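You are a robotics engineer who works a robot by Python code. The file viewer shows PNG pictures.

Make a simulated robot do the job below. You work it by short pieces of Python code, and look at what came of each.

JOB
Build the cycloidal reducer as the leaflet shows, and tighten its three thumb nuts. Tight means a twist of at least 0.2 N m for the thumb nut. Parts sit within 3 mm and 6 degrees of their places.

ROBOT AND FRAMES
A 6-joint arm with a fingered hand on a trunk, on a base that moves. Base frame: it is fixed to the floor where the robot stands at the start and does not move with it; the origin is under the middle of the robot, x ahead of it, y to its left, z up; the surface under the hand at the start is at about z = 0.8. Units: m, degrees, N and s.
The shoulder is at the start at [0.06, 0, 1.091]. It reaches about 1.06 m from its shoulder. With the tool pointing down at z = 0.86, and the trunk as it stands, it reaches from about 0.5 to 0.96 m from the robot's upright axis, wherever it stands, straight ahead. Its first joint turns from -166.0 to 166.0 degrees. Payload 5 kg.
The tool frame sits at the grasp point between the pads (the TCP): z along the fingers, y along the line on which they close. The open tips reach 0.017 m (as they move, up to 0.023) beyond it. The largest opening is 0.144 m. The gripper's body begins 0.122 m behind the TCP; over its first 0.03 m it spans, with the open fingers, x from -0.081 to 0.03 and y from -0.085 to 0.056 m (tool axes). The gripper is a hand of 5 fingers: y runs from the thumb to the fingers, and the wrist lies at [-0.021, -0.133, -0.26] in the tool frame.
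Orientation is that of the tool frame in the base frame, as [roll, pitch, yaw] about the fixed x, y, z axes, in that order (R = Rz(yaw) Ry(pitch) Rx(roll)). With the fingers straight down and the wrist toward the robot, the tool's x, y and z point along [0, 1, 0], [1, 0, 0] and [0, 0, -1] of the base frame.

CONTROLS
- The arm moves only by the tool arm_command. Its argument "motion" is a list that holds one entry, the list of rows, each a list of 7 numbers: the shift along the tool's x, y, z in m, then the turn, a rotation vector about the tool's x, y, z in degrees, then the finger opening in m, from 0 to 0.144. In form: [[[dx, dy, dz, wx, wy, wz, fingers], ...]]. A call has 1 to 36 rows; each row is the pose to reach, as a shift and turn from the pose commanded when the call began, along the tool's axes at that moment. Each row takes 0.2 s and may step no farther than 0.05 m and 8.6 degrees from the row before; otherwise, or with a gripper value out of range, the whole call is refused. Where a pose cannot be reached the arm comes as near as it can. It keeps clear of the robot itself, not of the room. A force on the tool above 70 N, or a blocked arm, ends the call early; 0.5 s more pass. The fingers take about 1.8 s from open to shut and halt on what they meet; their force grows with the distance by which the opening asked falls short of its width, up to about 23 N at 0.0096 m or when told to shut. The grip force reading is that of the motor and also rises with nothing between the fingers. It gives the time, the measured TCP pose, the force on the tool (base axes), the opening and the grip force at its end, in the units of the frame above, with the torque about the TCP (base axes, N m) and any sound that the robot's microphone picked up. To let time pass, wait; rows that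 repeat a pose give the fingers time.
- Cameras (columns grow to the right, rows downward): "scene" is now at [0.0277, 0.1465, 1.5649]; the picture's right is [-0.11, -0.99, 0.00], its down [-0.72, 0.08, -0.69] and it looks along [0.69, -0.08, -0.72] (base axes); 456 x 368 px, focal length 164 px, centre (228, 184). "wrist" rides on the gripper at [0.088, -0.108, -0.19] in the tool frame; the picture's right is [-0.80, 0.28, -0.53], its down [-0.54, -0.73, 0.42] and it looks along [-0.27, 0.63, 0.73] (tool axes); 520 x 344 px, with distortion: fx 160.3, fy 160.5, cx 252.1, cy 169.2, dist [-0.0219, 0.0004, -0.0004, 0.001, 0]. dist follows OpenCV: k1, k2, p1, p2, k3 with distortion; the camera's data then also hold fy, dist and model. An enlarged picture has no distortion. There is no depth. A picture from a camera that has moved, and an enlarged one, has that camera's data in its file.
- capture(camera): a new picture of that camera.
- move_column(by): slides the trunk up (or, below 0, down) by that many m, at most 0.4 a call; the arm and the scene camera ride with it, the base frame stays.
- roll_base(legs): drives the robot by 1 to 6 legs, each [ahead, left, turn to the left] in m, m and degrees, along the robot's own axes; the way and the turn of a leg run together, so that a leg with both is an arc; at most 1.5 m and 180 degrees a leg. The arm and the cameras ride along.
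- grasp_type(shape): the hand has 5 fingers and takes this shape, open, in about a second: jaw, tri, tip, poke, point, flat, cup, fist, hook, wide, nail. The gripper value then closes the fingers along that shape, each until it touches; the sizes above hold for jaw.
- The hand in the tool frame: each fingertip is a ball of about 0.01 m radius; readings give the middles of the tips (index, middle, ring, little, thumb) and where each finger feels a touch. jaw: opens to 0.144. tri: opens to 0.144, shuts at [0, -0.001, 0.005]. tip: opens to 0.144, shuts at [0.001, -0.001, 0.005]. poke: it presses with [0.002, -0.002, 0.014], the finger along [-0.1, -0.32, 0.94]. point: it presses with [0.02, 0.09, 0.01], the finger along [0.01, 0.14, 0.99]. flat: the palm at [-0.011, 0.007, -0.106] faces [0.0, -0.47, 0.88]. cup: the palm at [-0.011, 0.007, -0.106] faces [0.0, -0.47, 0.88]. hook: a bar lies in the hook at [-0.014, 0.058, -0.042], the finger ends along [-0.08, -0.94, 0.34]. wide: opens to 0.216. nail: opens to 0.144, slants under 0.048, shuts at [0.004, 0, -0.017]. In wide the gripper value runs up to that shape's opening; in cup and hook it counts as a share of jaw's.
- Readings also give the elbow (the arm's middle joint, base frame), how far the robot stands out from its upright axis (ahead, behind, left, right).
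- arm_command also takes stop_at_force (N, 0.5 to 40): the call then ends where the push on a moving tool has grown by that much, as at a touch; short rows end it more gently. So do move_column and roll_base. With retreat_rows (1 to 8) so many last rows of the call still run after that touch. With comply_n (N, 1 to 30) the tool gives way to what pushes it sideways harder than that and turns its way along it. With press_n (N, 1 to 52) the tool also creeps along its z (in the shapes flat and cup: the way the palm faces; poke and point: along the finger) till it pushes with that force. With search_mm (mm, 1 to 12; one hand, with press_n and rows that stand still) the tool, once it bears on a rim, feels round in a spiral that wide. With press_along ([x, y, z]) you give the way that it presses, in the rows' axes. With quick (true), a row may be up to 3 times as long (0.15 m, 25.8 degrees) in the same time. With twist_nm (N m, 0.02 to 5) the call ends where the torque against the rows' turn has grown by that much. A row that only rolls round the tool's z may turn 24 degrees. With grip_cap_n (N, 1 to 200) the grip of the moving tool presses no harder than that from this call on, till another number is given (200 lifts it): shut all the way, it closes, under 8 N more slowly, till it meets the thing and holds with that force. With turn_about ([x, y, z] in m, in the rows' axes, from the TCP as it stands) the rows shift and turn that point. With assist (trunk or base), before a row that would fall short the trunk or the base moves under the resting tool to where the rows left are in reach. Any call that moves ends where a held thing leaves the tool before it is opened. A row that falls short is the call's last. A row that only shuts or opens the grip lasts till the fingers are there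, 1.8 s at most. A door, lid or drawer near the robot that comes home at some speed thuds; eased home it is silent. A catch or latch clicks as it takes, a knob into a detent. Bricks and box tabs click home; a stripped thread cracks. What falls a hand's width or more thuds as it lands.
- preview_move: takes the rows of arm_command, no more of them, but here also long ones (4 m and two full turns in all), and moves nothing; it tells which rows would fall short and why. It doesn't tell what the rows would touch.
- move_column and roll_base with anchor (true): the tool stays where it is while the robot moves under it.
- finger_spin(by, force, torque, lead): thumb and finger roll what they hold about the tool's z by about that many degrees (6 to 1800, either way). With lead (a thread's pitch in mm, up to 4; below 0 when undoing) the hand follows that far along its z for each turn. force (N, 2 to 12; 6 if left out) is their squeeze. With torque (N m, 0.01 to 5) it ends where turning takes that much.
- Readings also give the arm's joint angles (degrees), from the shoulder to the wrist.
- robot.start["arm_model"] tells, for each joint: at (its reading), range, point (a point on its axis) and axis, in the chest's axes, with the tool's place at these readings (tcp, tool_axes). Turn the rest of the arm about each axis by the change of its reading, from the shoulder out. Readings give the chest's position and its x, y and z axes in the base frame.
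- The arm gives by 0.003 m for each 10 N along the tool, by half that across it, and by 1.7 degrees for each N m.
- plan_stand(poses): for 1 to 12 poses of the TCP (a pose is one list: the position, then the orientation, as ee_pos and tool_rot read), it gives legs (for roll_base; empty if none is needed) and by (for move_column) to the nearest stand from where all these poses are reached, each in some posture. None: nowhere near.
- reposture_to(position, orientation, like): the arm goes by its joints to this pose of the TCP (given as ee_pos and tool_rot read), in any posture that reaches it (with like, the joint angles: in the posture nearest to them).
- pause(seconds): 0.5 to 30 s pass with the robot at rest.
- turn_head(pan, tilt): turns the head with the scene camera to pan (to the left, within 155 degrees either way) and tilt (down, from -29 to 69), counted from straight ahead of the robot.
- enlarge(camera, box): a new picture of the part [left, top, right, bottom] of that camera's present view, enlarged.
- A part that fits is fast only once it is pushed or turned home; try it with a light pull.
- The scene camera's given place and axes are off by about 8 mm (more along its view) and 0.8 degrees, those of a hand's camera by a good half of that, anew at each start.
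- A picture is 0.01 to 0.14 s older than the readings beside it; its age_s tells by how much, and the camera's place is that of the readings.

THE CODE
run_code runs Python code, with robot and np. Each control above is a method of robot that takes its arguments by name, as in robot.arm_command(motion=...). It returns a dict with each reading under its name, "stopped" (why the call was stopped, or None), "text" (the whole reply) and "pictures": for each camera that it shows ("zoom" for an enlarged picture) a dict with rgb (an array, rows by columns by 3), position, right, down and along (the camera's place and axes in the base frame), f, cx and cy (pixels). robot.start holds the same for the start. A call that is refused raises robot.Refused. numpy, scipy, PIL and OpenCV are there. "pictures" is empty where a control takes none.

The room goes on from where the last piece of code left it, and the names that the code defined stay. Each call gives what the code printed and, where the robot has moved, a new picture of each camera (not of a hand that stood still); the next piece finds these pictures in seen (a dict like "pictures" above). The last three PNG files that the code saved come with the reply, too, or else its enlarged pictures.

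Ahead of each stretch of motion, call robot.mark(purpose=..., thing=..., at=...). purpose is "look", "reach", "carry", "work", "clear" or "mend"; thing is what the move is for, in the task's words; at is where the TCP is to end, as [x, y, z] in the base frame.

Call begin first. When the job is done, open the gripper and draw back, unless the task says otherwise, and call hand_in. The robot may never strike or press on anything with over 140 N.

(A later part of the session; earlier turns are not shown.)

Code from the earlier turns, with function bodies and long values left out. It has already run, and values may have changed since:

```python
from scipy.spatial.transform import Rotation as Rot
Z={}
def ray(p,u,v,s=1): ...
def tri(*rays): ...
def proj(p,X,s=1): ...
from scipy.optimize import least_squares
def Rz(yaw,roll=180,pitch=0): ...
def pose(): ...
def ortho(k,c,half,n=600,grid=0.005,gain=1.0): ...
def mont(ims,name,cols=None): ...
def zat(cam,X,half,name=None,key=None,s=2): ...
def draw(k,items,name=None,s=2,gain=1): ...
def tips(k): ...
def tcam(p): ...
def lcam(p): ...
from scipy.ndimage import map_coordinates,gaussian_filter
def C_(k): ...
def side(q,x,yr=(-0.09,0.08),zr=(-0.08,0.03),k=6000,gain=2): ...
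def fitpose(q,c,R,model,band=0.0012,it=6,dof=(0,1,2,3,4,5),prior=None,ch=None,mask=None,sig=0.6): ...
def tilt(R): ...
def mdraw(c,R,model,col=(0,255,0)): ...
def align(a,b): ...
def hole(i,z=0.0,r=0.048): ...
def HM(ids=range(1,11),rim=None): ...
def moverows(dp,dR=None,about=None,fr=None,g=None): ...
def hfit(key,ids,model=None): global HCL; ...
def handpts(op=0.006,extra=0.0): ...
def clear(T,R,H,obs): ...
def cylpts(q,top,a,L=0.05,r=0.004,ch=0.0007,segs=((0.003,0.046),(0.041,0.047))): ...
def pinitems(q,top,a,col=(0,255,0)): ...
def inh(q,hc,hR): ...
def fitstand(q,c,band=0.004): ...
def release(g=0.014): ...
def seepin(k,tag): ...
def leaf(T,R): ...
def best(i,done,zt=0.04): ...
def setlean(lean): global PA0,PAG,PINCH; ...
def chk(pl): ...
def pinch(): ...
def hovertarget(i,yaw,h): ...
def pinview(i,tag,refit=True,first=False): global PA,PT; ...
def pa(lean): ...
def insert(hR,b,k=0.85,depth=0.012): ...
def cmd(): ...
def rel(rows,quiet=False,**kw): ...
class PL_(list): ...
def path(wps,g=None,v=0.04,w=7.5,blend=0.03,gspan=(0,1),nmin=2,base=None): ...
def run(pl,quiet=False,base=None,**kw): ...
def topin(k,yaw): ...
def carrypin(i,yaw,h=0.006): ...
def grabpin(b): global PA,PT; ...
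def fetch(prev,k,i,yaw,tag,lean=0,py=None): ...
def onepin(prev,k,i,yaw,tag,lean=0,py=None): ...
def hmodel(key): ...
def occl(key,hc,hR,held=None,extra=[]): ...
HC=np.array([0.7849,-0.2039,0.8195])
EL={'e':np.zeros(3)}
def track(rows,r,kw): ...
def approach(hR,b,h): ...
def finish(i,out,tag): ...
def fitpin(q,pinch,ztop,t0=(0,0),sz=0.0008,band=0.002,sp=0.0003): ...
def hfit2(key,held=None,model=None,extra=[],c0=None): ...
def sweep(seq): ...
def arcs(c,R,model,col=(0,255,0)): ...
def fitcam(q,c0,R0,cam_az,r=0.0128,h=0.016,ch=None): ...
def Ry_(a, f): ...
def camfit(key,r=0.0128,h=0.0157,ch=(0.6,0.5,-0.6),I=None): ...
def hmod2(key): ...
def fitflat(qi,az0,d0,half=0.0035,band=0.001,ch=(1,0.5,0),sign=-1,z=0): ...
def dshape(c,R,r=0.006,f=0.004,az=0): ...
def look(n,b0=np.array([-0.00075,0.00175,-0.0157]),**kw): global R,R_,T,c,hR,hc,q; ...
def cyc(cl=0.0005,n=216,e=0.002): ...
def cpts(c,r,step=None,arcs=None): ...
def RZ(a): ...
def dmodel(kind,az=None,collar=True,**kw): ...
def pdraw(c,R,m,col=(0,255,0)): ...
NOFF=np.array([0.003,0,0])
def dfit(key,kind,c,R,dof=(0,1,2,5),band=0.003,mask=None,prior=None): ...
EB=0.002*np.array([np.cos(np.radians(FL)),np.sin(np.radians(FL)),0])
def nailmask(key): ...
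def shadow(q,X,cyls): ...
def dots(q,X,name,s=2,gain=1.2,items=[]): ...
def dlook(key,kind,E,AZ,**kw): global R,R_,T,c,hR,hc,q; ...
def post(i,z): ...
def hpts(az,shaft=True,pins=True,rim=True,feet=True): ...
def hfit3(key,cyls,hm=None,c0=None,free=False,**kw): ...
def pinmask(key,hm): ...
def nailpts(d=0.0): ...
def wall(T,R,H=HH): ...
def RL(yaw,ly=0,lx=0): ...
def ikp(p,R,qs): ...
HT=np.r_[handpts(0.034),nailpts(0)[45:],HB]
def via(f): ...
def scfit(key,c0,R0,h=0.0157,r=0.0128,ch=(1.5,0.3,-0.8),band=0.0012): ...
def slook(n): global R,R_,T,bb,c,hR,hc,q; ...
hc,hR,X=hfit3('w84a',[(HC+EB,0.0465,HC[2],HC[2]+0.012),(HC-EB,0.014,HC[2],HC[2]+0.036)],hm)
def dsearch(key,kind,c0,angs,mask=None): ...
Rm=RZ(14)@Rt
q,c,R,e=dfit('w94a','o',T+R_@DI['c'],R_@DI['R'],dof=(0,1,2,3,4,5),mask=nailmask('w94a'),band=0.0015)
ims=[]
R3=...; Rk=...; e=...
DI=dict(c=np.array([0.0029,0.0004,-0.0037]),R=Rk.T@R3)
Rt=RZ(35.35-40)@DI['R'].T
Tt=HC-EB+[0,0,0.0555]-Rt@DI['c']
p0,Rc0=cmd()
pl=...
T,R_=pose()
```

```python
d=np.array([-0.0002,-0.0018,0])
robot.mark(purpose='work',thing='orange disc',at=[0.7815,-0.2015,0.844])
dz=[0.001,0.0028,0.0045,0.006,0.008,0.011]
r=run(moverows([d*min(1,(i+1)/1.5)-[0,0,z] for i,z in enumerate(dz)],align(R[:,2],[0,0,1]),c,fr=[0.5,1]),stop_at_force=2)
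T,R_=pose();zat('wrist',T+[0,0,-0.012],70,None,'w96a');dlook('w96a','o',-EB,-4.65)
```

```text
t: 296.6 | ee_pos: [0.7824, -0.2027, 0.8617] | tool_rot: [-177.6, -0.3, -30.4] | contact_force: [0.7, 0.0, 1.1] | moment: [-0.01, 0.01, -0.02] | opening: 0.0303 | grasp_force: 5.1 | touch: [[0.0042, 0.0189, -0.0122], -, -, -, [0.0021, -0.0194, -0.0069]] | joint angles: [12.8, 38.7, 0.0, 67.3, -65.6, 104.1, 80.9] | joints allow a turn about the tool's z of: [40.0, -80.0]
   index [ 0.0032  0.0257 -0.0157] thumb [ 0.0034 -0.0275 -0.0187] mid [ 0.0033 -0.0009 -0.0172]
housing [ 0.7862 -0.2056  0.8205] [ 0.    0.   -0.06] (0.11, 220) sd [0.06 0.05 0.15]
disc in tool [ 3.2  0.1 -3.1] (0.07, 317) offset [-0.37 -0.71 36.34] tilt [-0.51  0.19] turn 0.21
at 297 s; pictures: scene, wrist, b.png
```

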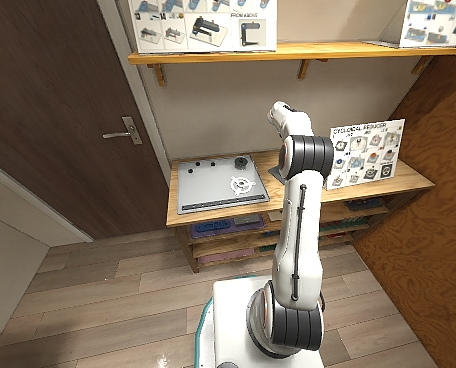

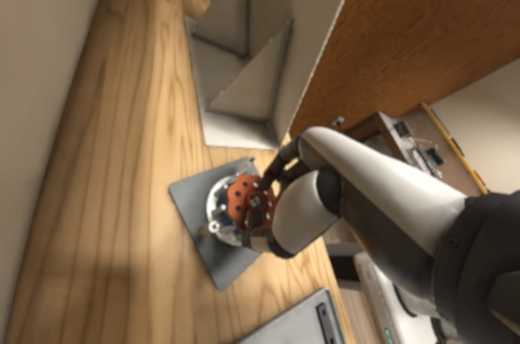

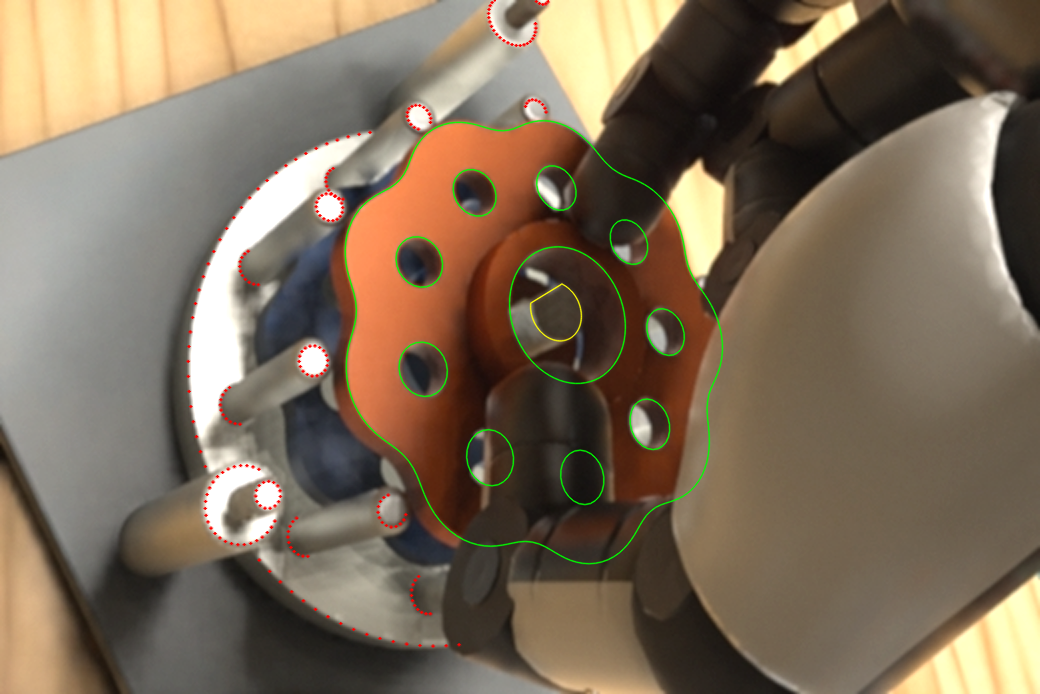

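```python
d=np.array([0.0003,0.0005,0]);dz=[0.0002,0.002,0.005,0.009,0.012,0.0145,0.0165]
r=run(moverows([d-[0,0,z] for z in dz]),stop_at_force=2.2)
T,R_=pose();zat('wrist',T+[0,0,0.0],70,None,'w97a');dlook('w97a','o',-EB,-4.65)
```

```text
t: 298.4 | ee_pos: [0.7812, -0.2023, 0.8522] | tool_rot: [-177.6, -0.3, -30.4] | contact_force: [-0.6, 0.1, -0.8] | moment: [-0.03, -0.03, 0.01] | opening: 0.0291 | grasp_force: 5.9 | touch: [[0.0014, 0.0187, -0.0069], -, -, -, [0.0003, -0.0189, -0.0069]] | joint angles: [12.7, 39.1, 0.0, 67.9, -65.2, 103.0, 82.0] | joints allow a turn about the tool's z of: [40.0, -80.0] | stopped in row 6: the force on the tool changed by as much as was asked; the commanded pose now lies on the row's line, as far along as the tool got
   index [ 0.004   0.0254 -0.0157] thumb [ 0.0033 -0.0265 -0.0173] mid [ 0.0037 -0.0006 -0.0165]
housing [ 0.7849 -0.2056  0.8204] [ 0.    0.   -0.09] (0.126, 246) sd [0.05 0.04 0.13]
disc in tool [ 2.2  2.2 -2. ] (0.132, 200) offset [-2.09 -1.52 25.63] tilt [1.47 1.92] turn -0.26
at 298 s; pictures: scene, wrist, b.png
```

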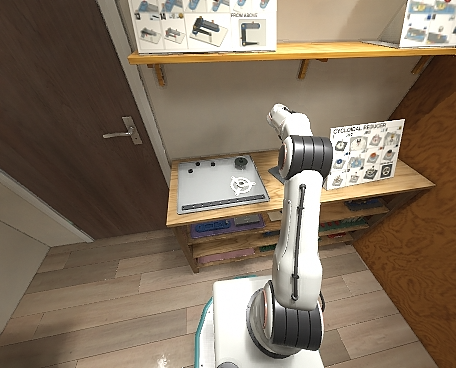

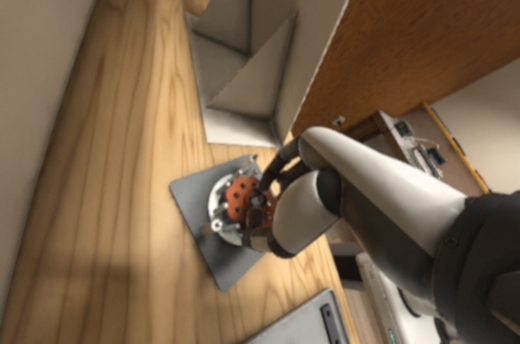

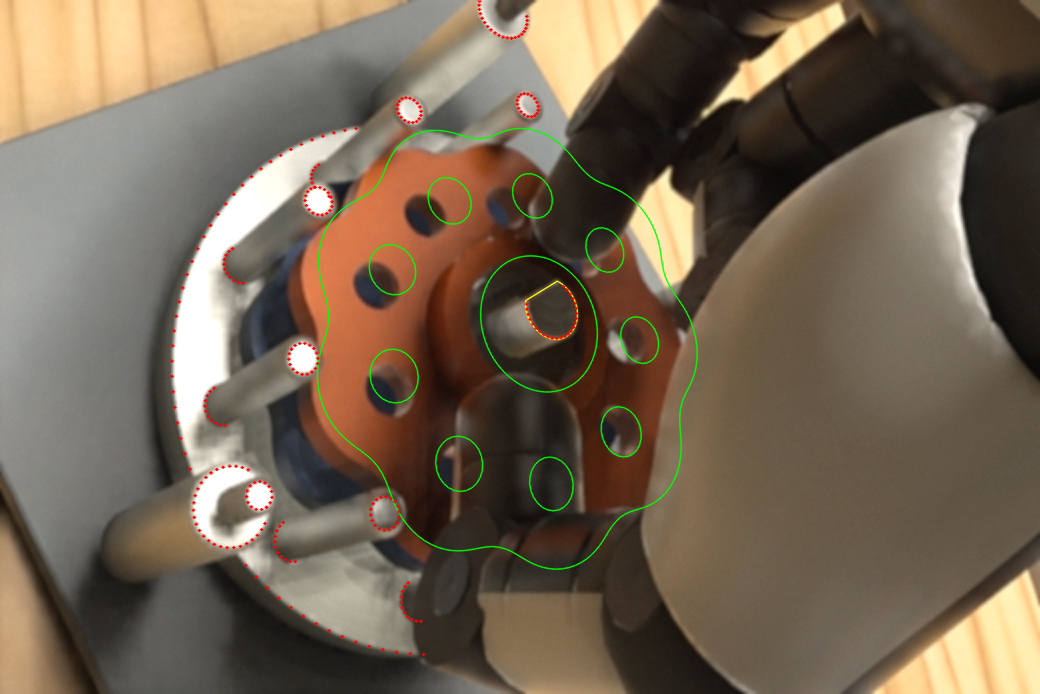

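```python
hm=nailmask('w97a');pm=pinmask('w97a',hm);best=[]
for z in (0.028,0.030,0.032,0.034):
    for tx,ty in ((0,0),(3,0),(-3,0),(0,3),(0,-3)):
        R0=Rot.from_rotvec([tx,ty,0],degrees=True).as_matrix()@RZ(-4.65)
        c_,R2,e,sd=fitpts(lcam('w97a'),hc-EB+[0,0,z],R0,dmodel('o',hr=0.00488,cl=0.00045,rb=0.0134,hcol=0.0079),band=0.0015,it=6,mask=pm);best.append((e[0]/e[1],c_,R2,e))
_,c,R,e=min(best,key=lambda x:x[0]);print((c-hc+EB-[0,0,0.008])*1000,tilt(R),np.degrees(np.arctan2(R[1,0],R[0,0])),e,'in tool',(R_.T@(c-T)*1000).round(1))
draw(lcam('w97a'),pdraw(c,R,dmodel('o')),'b.png',2,1.5);zat('wrist',T+[0,0,0.003],36,'a.png','w97b');
```

```text
[ 0.7112  0.0271 25.4219] [-0.8136 -5.9572] -2.0068042467361855 (0.058, 289) in tool [ 3.8 -0.6 -1.6]
at 298 s; pictures: b.png, a.png
```

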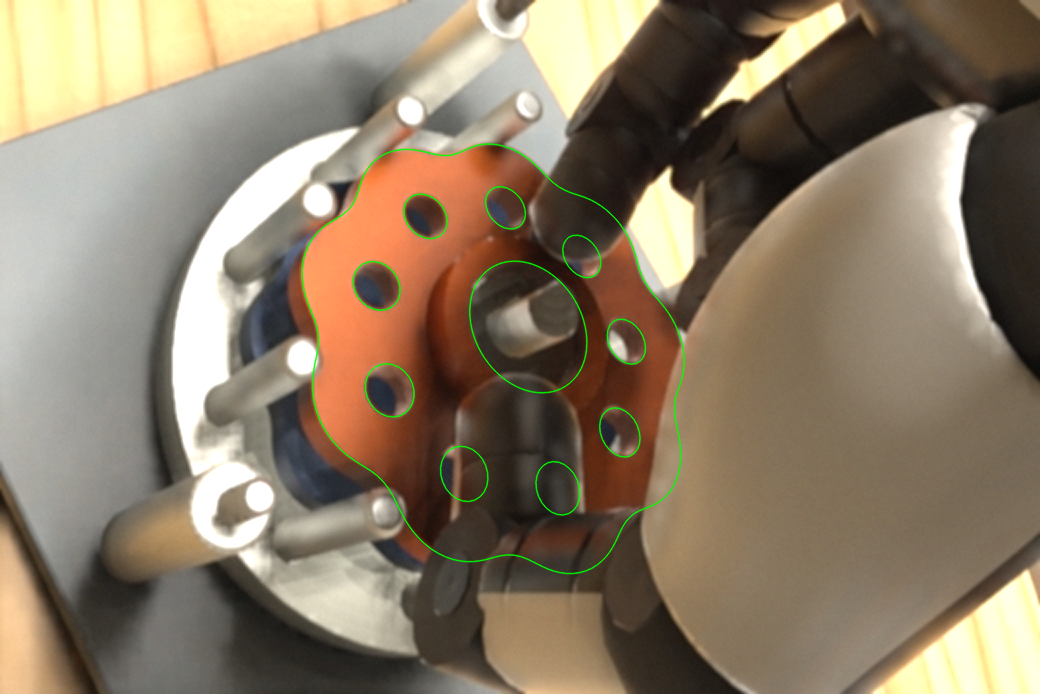

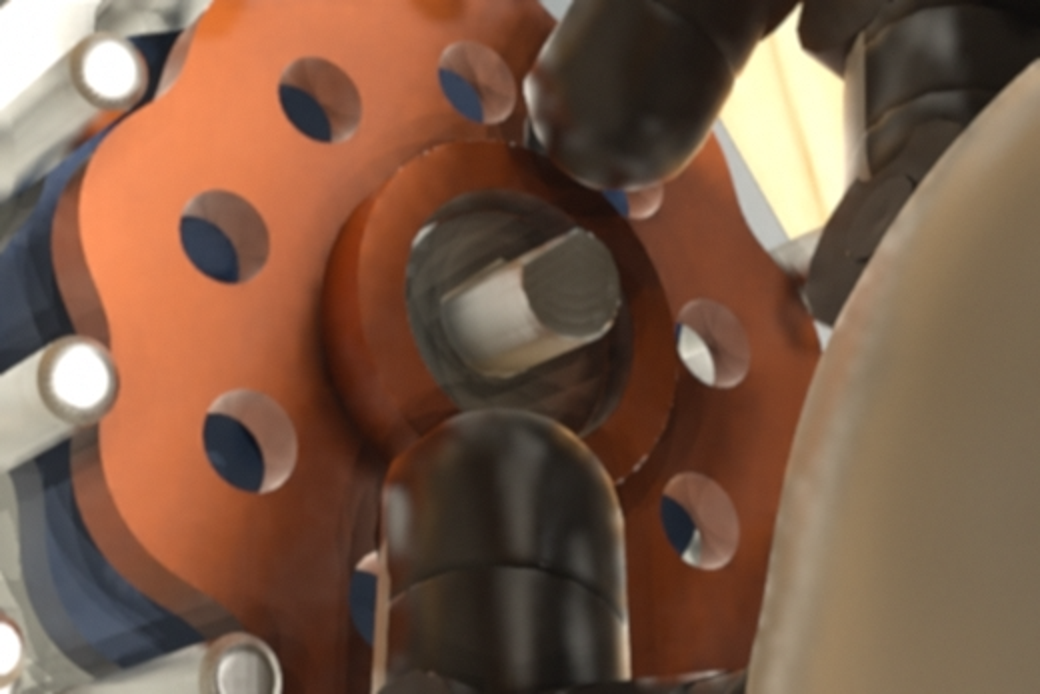

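```python
dR=RZ(-2.0)@align(R[:,2],[0,0,1]);d=np.array([-0.0004,0,0])
dz=[0,0.0003,0.001,0.0025,0.004,0.0055]
r=run(moverows([d*min(1,(i+1)/3)-[0,0,z] for i,z in enumerate(dz)],dR,c+R@[0,0,-0.003],fr=[0.3,0.65,0.9,1]),stop_at_force=2.5)
def seatfit(key,kind,E,AZ,zs,tilts=((0,0),)):
    global q,c,R,hc,hR
    hm=nailmask(key);hc,hR,X=hfit3(key,[(HC+E,0.0465,HC[2],HC[2]+max(zs)),(HC+E,0.02,HC[2],HC[2]+max(zs)+0.008)],hm);pm=pinmask(key,hm);best=[];q=lcam(key)
    for z in zs:
        for tx,ty in tilts:
            c_,R2,e,sd=fitpts(q,hc+E+[0,0,z],Rot.from_rotvec([tx,ty,0],degrees=True).as_matrix()@RZ(AZ),dmodel(kind,hr=0.00488,cl=0.00045,rb=0.0134,hcol=0.0079),band=0.0015,it=6,mask=pm);best.append((e[0]/e[1],c_,R2,e))
    _,c,R,e=min(best,key=lambda x:x[0]);print('bottom',((c-hc-E-[0,0,0.008])*1000).round(2),'tilt',tilt(R).round(1),'valley',round(np.degrees(np.arctan2(R[1,0],R[0,0])),2),e)
    dots(q,X,'b.png',items=pdraw(c,R,dmodel(kind)))
T,R_=pose();zat('wrist',T+[0,0,0.0],70,None,'w98a');seatfit('w98a','o',-EB,-4.65,(0.028,0.030,0.032),((0,0),(3,0),(-3,0)))
```

```text
t: 300.4 | ee_pos: [0.7826, -0.2009, 0.8478] | tool_rot: [176.6, -2.5, -32.1] | contact_force: [-0.5, 0.8, 0.5] | moment: [0.02, 0.0, -0.01] | opening: 0.0295 | grasp_force: 6.2 | touch: [[0.0044, 0.0197, -0.0074], -, -, -, [0.0014, -0.0178, -0.0069]] | joint angles: [10.3, 40.7, 0.0, 68.1, -71.5, 105.8, 86.8] | joints allow a turn about the tool's z of: [40.0, -90.0] | stopped in row 6: the force on the tool changed by as much as was asked; the commanded pose now lies on the row's line, as far along as the tool got
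   index [ 0.0032  0.0258 -0.0159] thumb [ 0.0026 -0.0254 -0.0177] mid [ 0.0029  0.0002 -0.0168]
housing [ 0.7857 -0.2049  0.82  ] [0.   0.   0.05] (0.118, 236) sd [0.06 0.05 0.12]
bottom [ 1.15  0.34 21.5 ] tilt [-0.5 -0.3] valley -4.96 (0.074, 273)
at 300 s; pictures: scene, wrist, b.png
```

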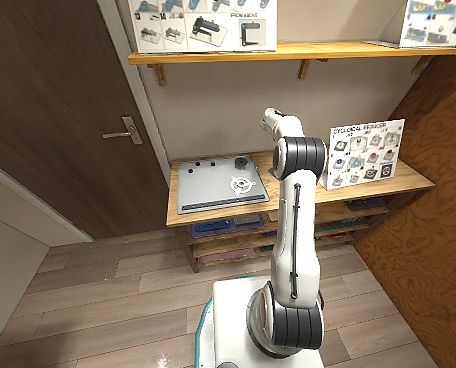

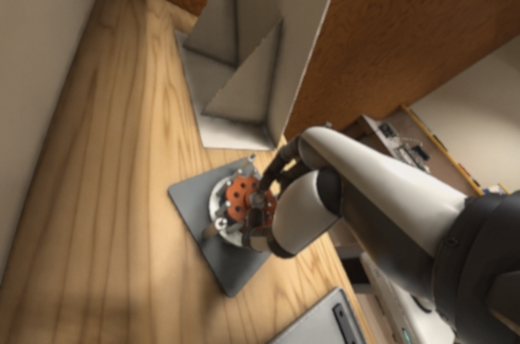

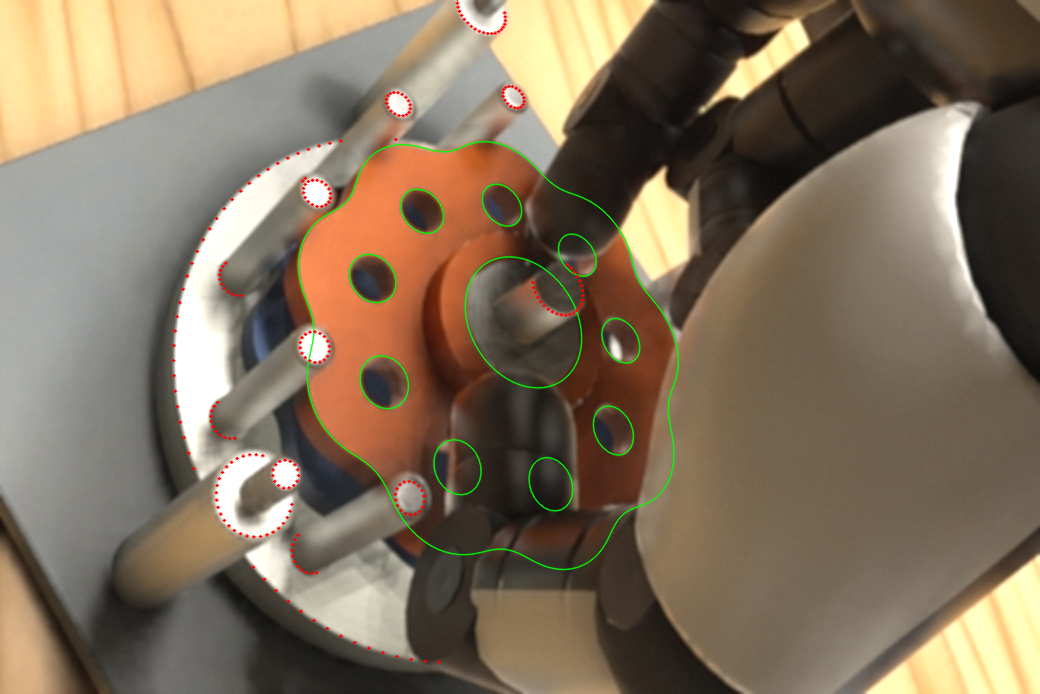

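```python
T,R_=pose()
robot.mark(purpose='clear',thing='orange disc',at=[float(T[0]),float(T[1]),0.905])
dz=[0,0.003,0.012,0.030,0.047,0.057]
r=run(moverows([np.array([0,0,z]) for z in dz],g=[0.0385]*6))
T,R_=pose();zat('wrist',HC+[0,0,0.035],56,'a.png','w99a');seatfit('w99a','o',-EB,-4.65,(0.028,0.0295))
```

```text
t: 302.9 | ee_pos: [0.7827, -0.2013, 0.903] | tool_rot: [176.6, -2.5, -32.1] | contact_force: [0.5, 0.0, -1.0] | moment: [0.0, -0.02, -0.02] | opening: 0.0383 | grasp_force: 0.1 | joint angles: [10.3, 38.7, 0.0, 63.3, -75.2, 113.3, 78.8] | joints allow a turn about the tool's z of: [30.0, -90.0]
   index [ 0.0021  0.0298 -0.0169] thumb [ 0.0016 -0.0302 -0.018 ] mid [ 0.0019 -0.0002 -0.0175]
housing [ 0.7861 -0.2046  0.8182] [0. 0. 0.] (0.081, 294) sd [0.04 0.04 0.1 ]
bottom [ 1.13  0.59 22.07] tilt [-0.7 -0.5] valley -5.01 (0.084, 318)
at 303 s; pictures: scene, wrist, a.png, b.png
```

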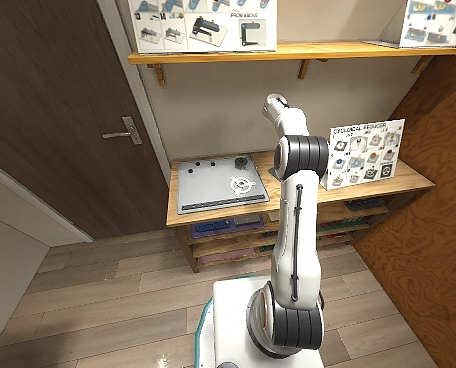

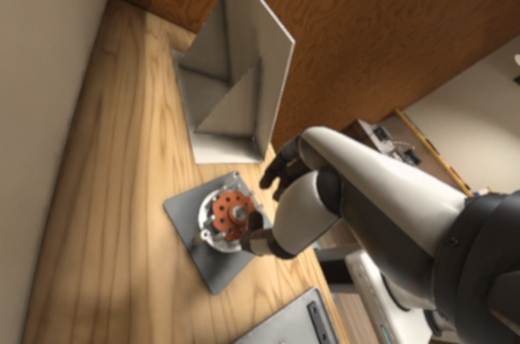

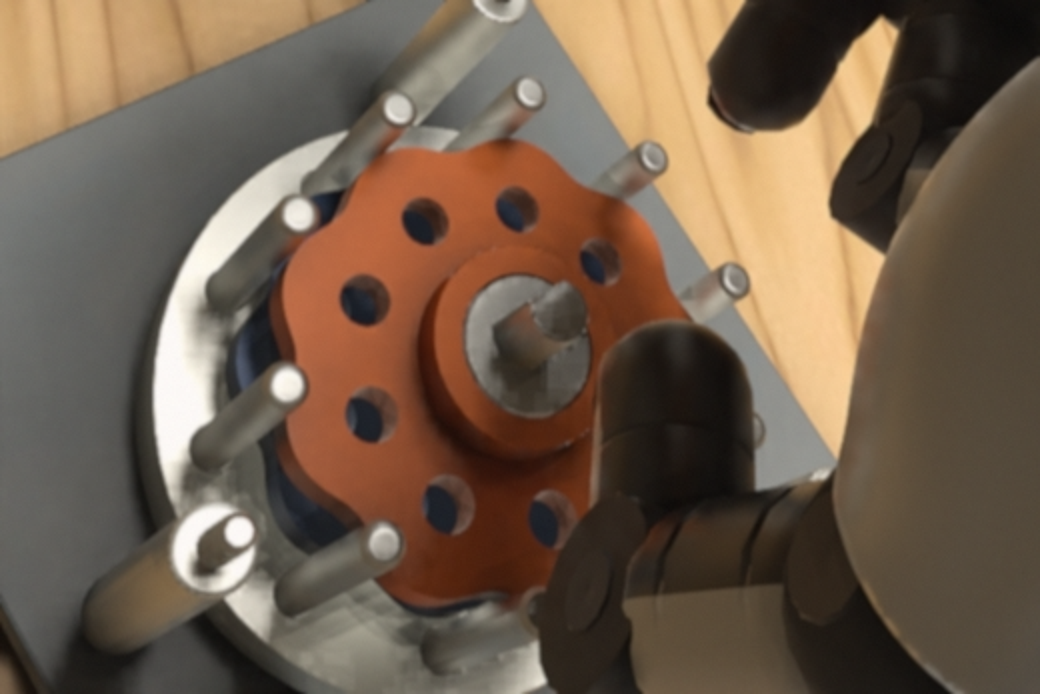

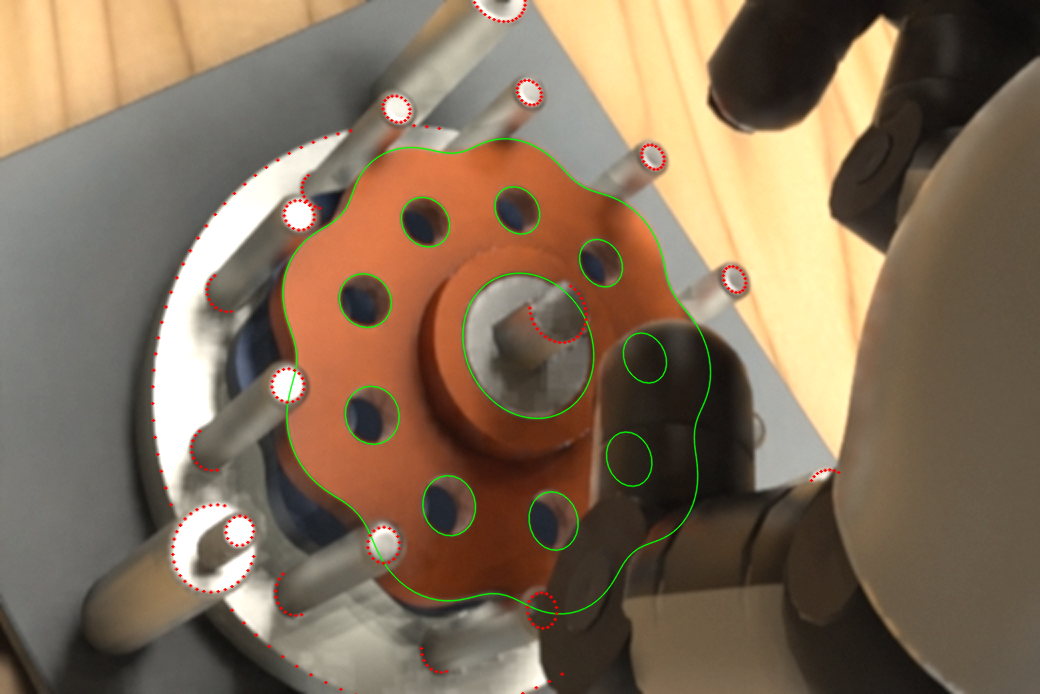

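```python
zat('scene',[0.872,0.056,0.83],12,None,'s100')
def gam(p,g=0.55,k=300): 
    p=dict(p);p['rgb']=(np.clip(np.asarray(p['rgb'])/255,0,1)**g*k).clip(0,255);return p
HUBV={k:(lcam(k) if k[0]=='w' else C_(k)) for k in('w94h','w58h','w85h','s100')}
hb=np.array([0.872,0.056,0])
ims=[]
for k,qq in HUBV.items():
    az=np.degrees(np.arctan2(*(qq['position']-hb)[1::-1]))
    mod=[((0,0,0),0.040,0,[(az+70,az+290)]),((0,0,0.022),0.0065,0)]
    c_,R2,e,sd=fitpose(gam(qq),hb+[0,0,0.839],np.eye(3),mod,band=0.003,it=7,dof=(0,1));print(k,qq['position'].round(3),round(az),c_,e)
    ims.append(draw(gam(qq),mdraw(c_,R2,[((0,0,0),0.04),((0,0,0.022),0.0065),((0,0,0.022),0.013),((0,0,0),0.013),((0,0,-0.004),0.04)]),None,1.4))
mont(ims,'a.png',2)
```

```text
w94h [0.89  0.266 1.043] 85 [0.8728 0.0567 0.839 ] (0.144, 116)
w58h [0.705 0.089 1.042] 169 [0.8729 0.0552 0.839 ] (0.038, 60)
w85h [0.838 0.425 1.031] 95 [0.8721 0.0581 0.839 ] (0.094, 106)
s100 [0.152 0.209 1.433] 168 [0.873  0.0551 0.839 ] (0.131, 112)
at 303 s; pictures: a.png
```

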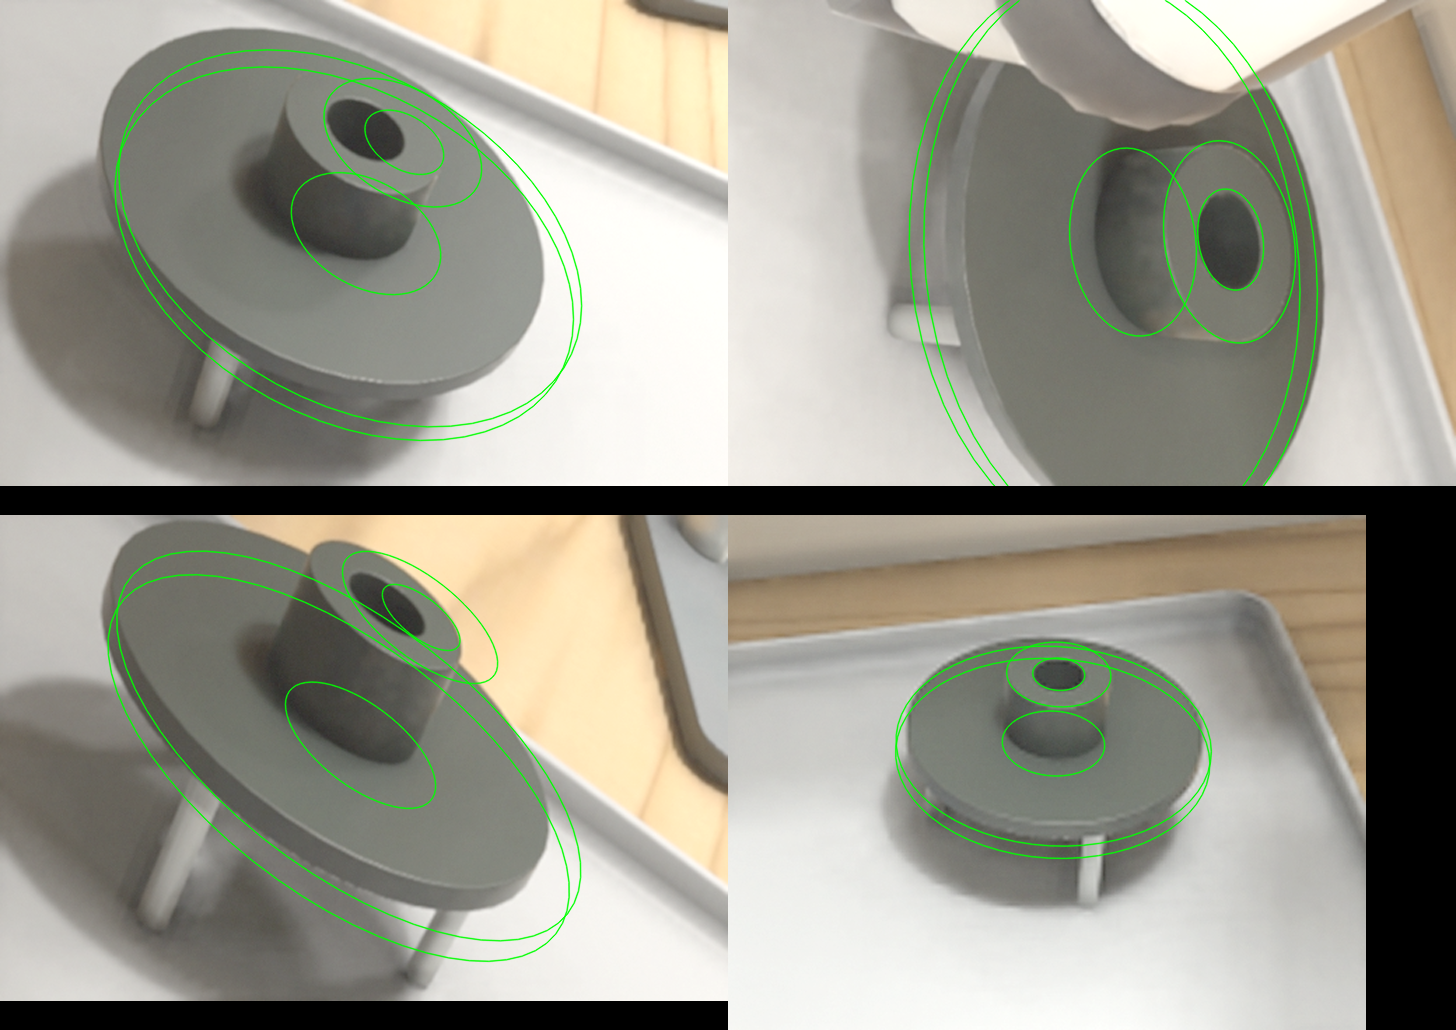

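```python
V=list(HUBV.values())
top,res=tri(*[ray(v,u,w,1.4) for v,(u,w) in zip(V,[(365,129),(502,240),(387,89),(330,159)])]);print(top,np.round(res,4))
f1,res=tri(ray(V[0],205,418,1.4),ray(V[2],154,405,1.4));print(f1,np.round(res,4))
f2,res=tri(ray(V[1],172,322,1.4),ray(V[2],422,462,1.4),ray(V[3],361,384,1.4));print(f2,np.round(res,4))
for f in(f1,f2): print(np.hypot(*(f-top)[:2]),np.degrees(np.arctan2(*(f-top)[1::-1])))
def edgepts(qq,c,M,U,band,ch=None):
    g=gaussian_filter(np.asarray(qq['rgb']).astype(float).mean(2),0.7);u0=proj(qq,c+M);t=proj(qq,c+M+1e-4*np.cross([0,0,1],U))-u0;n=np.stack([t[:,1],-t[:,0]],1);n/=np.linalg.norm(n,axis=1)[:,None]
    b=band*qq['f']/np.linalg.norm(qq['position']-c);d=np.linspace(-b,b,61);uv=u0[:,None]+d[None,:,None]*n[:,None]
    I=map_coordinates(g,[uv[...,1].ravel(),uv[...,0].ravel()],order=3,mode='nearest').reshape(len(M),-1);G=np.abs(np.gradient(I,axis=1));return u0+d[G.argmax(1)][:,None]*n,n,np.clip(G.max(1)/np.median(G.max(1)),0,1)
# joint fit: per-view xy, shared radius and heights
x=np.r_[np.tile(top[:2],4),top[2],0.0065,0.0128,top[2]-0.018,0.038]
def circs(x,az): return [(x[8],x[9],None),(x[8],x[10],[(az-80,az+80)]),(x[11],x[12],[(az+80,az+280)]),(x[11],x[12],[(az-70,az+70)])]
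for band in (0.003,0.002,0.0012,0.0008):
    E=[]
    for i,v in enumerate(V):
        az=np.degrees(np.arctan2(*(v['position']-top)[1::-1]))
        E.append((az,[edgepts(gam(v),np.r_[x[2*i:2*i+2],z],*cpts((0,0,0),r_,5,a),band) for z,r_,a in circs(x,az)]))
    def f(x):
        o=[]
        for i,v in enumerate(V):
            az,Ei=E[i];ppm=v['f']/np.linalg.norm(v['position']-top)
            for (z,r_,a),(e,n,w) in zip(circs(x,az),Ei): o.append(w*((proj(v,np.r_[x[2*i:2*i+2],z]+cpts((0,0,0),r_,5,a)[0])-e)*n).sum(1)/ppm/0.0001)
            o.append((x[2*i:2*i+2]-x[:8].reshape(4,2).mean(0))/0.0003)
        return np.concatenate(o)
    x=least_squares(f,x,loss='cauchy',x_scale=1e-3).x
print(x.round(4))
ims=[draw(gam(v),mdraw(np.r_[x[2*i:2*i+2],0],np.eye(3),[((0,0,x[8]),x[9]),((0,0,x[8]),x[10]),((0,0,x[11]),x[10]),((0,0,x[11]),x[12]),((0,0,x[11]-0.005),x[12])]),None,1.4) for i,v in enumerate(V)];mont(ims,'a.png',2);HX=x
```

```text
[0.878  0.0538 0.8568] [0.001  0.0011 0.0005 0.0003]
[0.8877 0.0818 0.8061] [0.0006 0.0006]
[0.8478 0.0482 0.8067] [0.0006 0.0003 0.0008]
0.02960397630494877 70.87794252296726
0.03075010025280039 -169.5663327954234
[0.8788 0.0537 0.8761 0.0542 0.8778 0.0536 0.8774 0.0541 0.8572 0.0063 0.0129 0.84   0.0377]
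at 303 s; pictures: a.png
```

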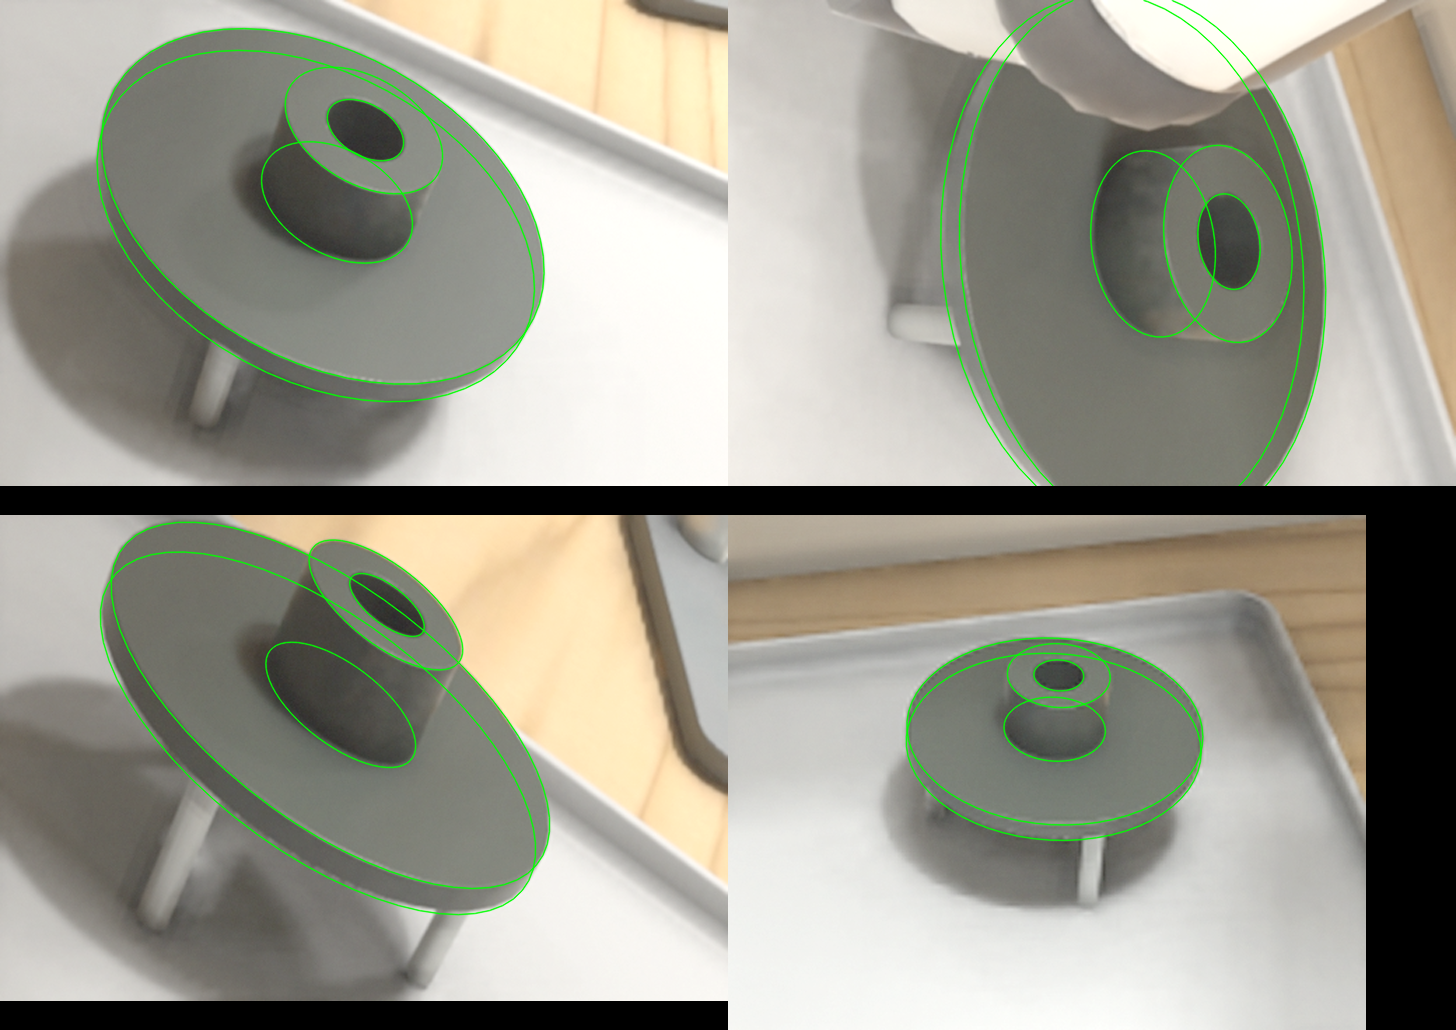

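```python
def legprof(qq,c,R,a,zs,half=0.006):
    """brightness across a leg at azimuth a (part frame, origin at the flange top), averaged over heights zs"""
    g=np.asarray(qq['rgb']).astype(float).mean(2);P0=c+R@RZ(a)@[0.03,0,0];v=qq['position']-P0;t=np.cross(R[:,2],v);t/=np.linalg.norm(t);s=np.linspace(-half,half,121)
    X=P0+s[None,:,None]*t+np.array(zs)[:,None,None]*R[:,2];uv=proj(qq,X.reshape(-1,3));I=map_coordinates(g,[uv[:,1],uv[:,0]],order=3,mode='nearest').reshape(len(zs),-1)
    return s,I,t@(R@RZ(a)@[0,1,0])
def legang(qq,c,R,a,zs,rl=0.0025,half=0.006):
    s,I,k=legprof(qq,c,R,a,zs,half);G=np.abs(np.gradient(gaussian_filter(I.mean(0),1.0)));best=[]
    for w in range(int(2*(rl-0.0005)/(s[1]-s[0])),int(2*(rl+0.0005)/(s[1]-s[0]))+1):
        sc=np.sqrt(G[:-w]*G[w:]);j=sc.argmax();best.append((sc[j],(s[j]+s[j+w])/2,(s[j+w]-s[j])/2))
    _,m,r_=max(best);return round(a+np.degrees(m/k/0.03),2),round(m*1000,2),round(r_*1000,2),round(k,2)
for i,a,zs in((0,70.6,(-0.032,-0.022)),(1,190.6,(-0.032,-0.024)),(2,70.6,(-0.032,-0.015)),(3,190.6,(-0.032,-0.02))):
    print(i,legang(V[i],np.r_[HX[2*i:2*i+2],0.84],np.eye(3),a,np.linspace(*zs,12)))
chub=np.array([0.8775,0.0540,0.857]);YH=40.25;Rh=Rz(YH);Th=np.array([chub[0],chub[1],0.857-0.0045+0.011])-Rh@NOFF
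p0,Rc0=cmd()
pl=path([(np.array([0.83,-0.07,0.905]),Rz(5)),(Th+[-0.004,-0.008,0.028],Rz(YH-3)),(Th,Rh)],g=0.028,v=0.035,blend=0.025);chk(pl);print(min(wall(p,R,HT) for p,R,g in pl),Th)
```

```text
0 (np.float64(70.8), np.float64(0.1), np.float64(2.5), np.float64(0.95))
1 (np.float64(190.49), np.float64(-0.05), np.float64(2.45), np.float64(0.89))
2 (np.float64(70.82), np.float64(0.1), np.float64(2.5), np.float64(0.89))
3 (np.float64(191.02), np.float64(0.2), np.float64(2.5), np.float64(0.92))
n 12 end [ -8.  28.  84. -56.  62.  61.   0.] j4max 84.0 j6min 62.0 step 5.0 leaflet 79
73 [0.8752 0.0521 0.8635]
at 303 s; pictures: none, as the robot has not moved
```

```python
YH=40.45;Rh=Rz(YH);Th=np.array([chub[0],chub[1],0.8635])-Rh@NOFF
pl=path([(np.array([0.83,-0.07,0.905]),Rz(5)),(Th+[-0.004,-0.008,0.028],Rz(YH-3)),(Th,Rh)],g=0.033,v=0.035,blend=0.025);chk(pl)
robot.mark(purpose='reach',thing='output hub',at=[float(Th[0]),float(Th[1]),0.838])
r=run(pl)
T,R_=pose();zat('wrist',chub+[0,0,-0.02],52,None,'w101a')
def hubmodel(az): return [(*cpts((0,0,0),0.0377,3,[(az+75,az+285)]),0),(*cpts((0,0,0),0.0377,3,[(az-72,az+72)]),0),(*cpts((0,0,-0.0043),0.0377,3,[(az-65,az+65)]),0),(*cpts((0,0,0.0172),0.0063,8),0),(*cpts((0,0,0.0172),0.0129,6,[(az-80,az+80)]),0)]
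def hubfit(key,c0,R0,dof=(0,1,2,3,4),band=0.002,mask=None):
    q=gam(lcam(key));az=np.degrees(np.arctan2(*(q['position']-c0)[1::-1]));m=hubmodel(az);hm=mask or nailmask(key);R0=align([0,0,1],R0[:,2])
    c,R,e,sd=fitpts(q,c0,R0,m,band=band,it=3,dof=(0,1),mask=hm);c,R,e,sd=fitpts(q,c,R,m,band=0.001,it=6,dof=dof,mask=hm)
    return q,c,align([0,0,1],R[:,2]),e,m
def legdraw(c,R,a): return [(np.array([c+R@(RZ(a+120*i)@[0.03,0,0]+[0,0,z]) for z in(-0.0043,-0.0355)]),(255,0,0)) for i in range(3)]
q,c,R,e,m=hubfit('w101a',chub-[0,0,0.017],np.eye(3));print(c,tilt(R),e,'in tool',(R_.T@(c-T)*1000).round(1),legang(q,c,R,70.8,np.linspace(-0.032,-0.022,12)))
draw(q,pdraw(c,R,m)+legdraw(c,R,70.8),'a.png',2);
```

```text
n 12 end [ -8.  28.  84. -56.  62.  61.   0.] j4max 84.0 j6min 62.0 step 5.0 leaflet 79
   landed off by [ 0.2  0.6 -0.5] [ 0.13 -0.15 -0.15]
t: 306.4 | ee_pos: [0.8754, 0.0527, 0.863] | tool_rot: [-180.0, -0.2, 40.3] | contact_force: [-0.7, -0.1, 0.0] | moment: [0.03, 0.01, -0.01] | opening: 0.0335 | grasp_force: 0.1 | joint angles: [-7.6, 27.9, 0.0, 84.5, -56.0, 61.5, 61.3] | joints allow a turn about the tool's z of: [60.0, -40.0]
   index [ 0.0028  0.0272 -0.0157] thumb [ 0.0034 -0.0289 -0.018 ] mid [ 0.0031 -0.0009 -0.0168]
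[0.8797 0.0544 0.8387] [-0.1645 -0.4849] (0.038, 189) in tool [ 4.3  1.5 24.3] (np.float64(71.12), np.float64(0.15), np.float64(2.55), np.float64(0.89))
at 306 s; pictures: scene, wrist, a.png
```

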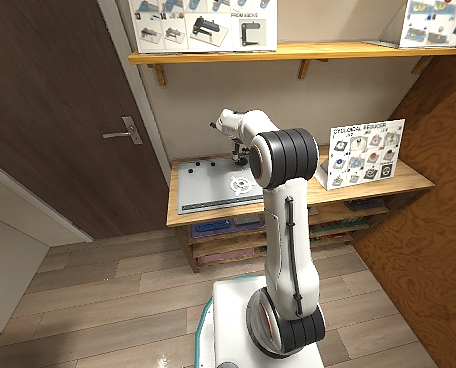

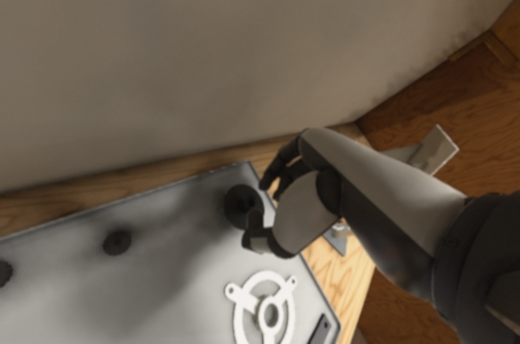

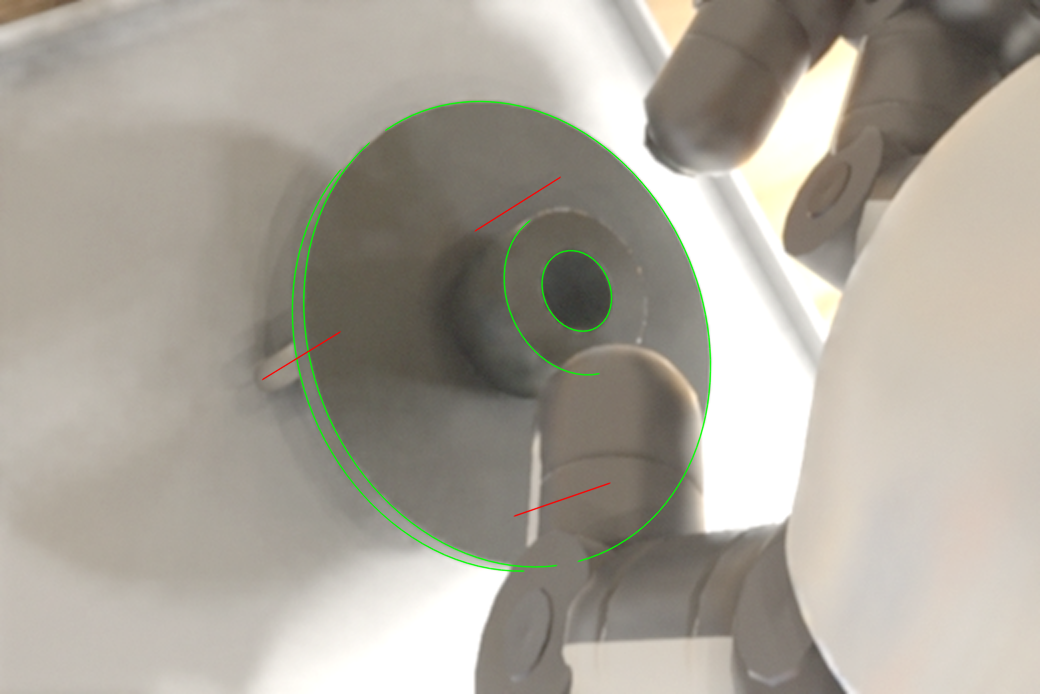

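```python
d=c-(T+R_@np.array([0.0032,-0.0006,0]));d[2]=0;d+=EL['e']*[0.5,0.5,0];print(d)
dz=[0.003,0.009,0.016,0.022,0.0255,0.0275]
r=run(moverows([d*min(1,(i+1)/2)-[0,0,z] for i,z in enumerate(dz)]),stop_at_force=2)
r=rel([[0,0,0,0,0,0,0.0]]*2,grip_cap_n=11)
T,R_=pose();zat('wrist',chub+[0,0,-0.02],52,None,'w102a')
q,c,R,e,m=hubfit('w102a',c,np.eye(3));print(c,tilt(R),e,'in tool',(R_.T@(c-T)*1000).round(1),legang(q,c,R,70.8,np.linspace(-0.032,-0.024,12)))
draw(q,pdraw(c,R,m)+legdraw(c,R,70.8),'a.png',2);
```

```text
[ 0.0024 -0.0005  0.    ]
t: 308.2 | ee_pos: [0.8767, 0.0516, 0.8362] | tool_rot: [-180.0, -0.1, 40.3] | contact_force: [0.2, -0.1, 0.2] | moment: [0.01, 0.02, -0.01] | opening: 0.0335 | grasp_force: 0.2 | joint angles: [-7.4, 29.7, 0.0, 85.8, -56.7, 58.6, 64.6] | joints allow a turn about the tool's z of: [70.0, -40.0]
   index [ 0.0028  0.0272 -0.0157] thumb [ 0.0034 -0.0289 -0.018 ] mid [ 0.0031 -0.0009 -0.0168]
t: 309.7 | ee_pos: [0.8768, 0.0516, 0.8363] | tool_rot: [-180.0, -0.1, 40.3] | contact_force: [-0.5, 0.5, -0.2] | mean force: [0.21, -0.12, 0.31] | moment: [-0.01, -0.01, 0.01] | opening: 0.0198 | grasp_force: 11.0 | touch: [[0.004, 0.0121, -0.0163], -, -, -, [0.0031, -0.0141, -0.0189]] | joint angles: [-7.4, 29.7, 0.0, 85.8, -56.7, 58.6, 64.6] | joints allow a turn about the tool's z of: [70.0, -40.0]
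   index [ 0.0042  0.0194 -0.0163] thumb [ 0.0028 -0.0221 -0.0179] mid [ 0.0035 -0.0014 -0.0171]
[0.879  0.0552 0.8395] [ 0.3087 -1.0183] (0.041, 163) in tool [ 4.1 -1.3 -3.2] (np.float64(73.04), np.float64(1.05), np.float64(2.65), np.float64(0.9))
at 310 s; pictures: scene, wrist, a.png
```

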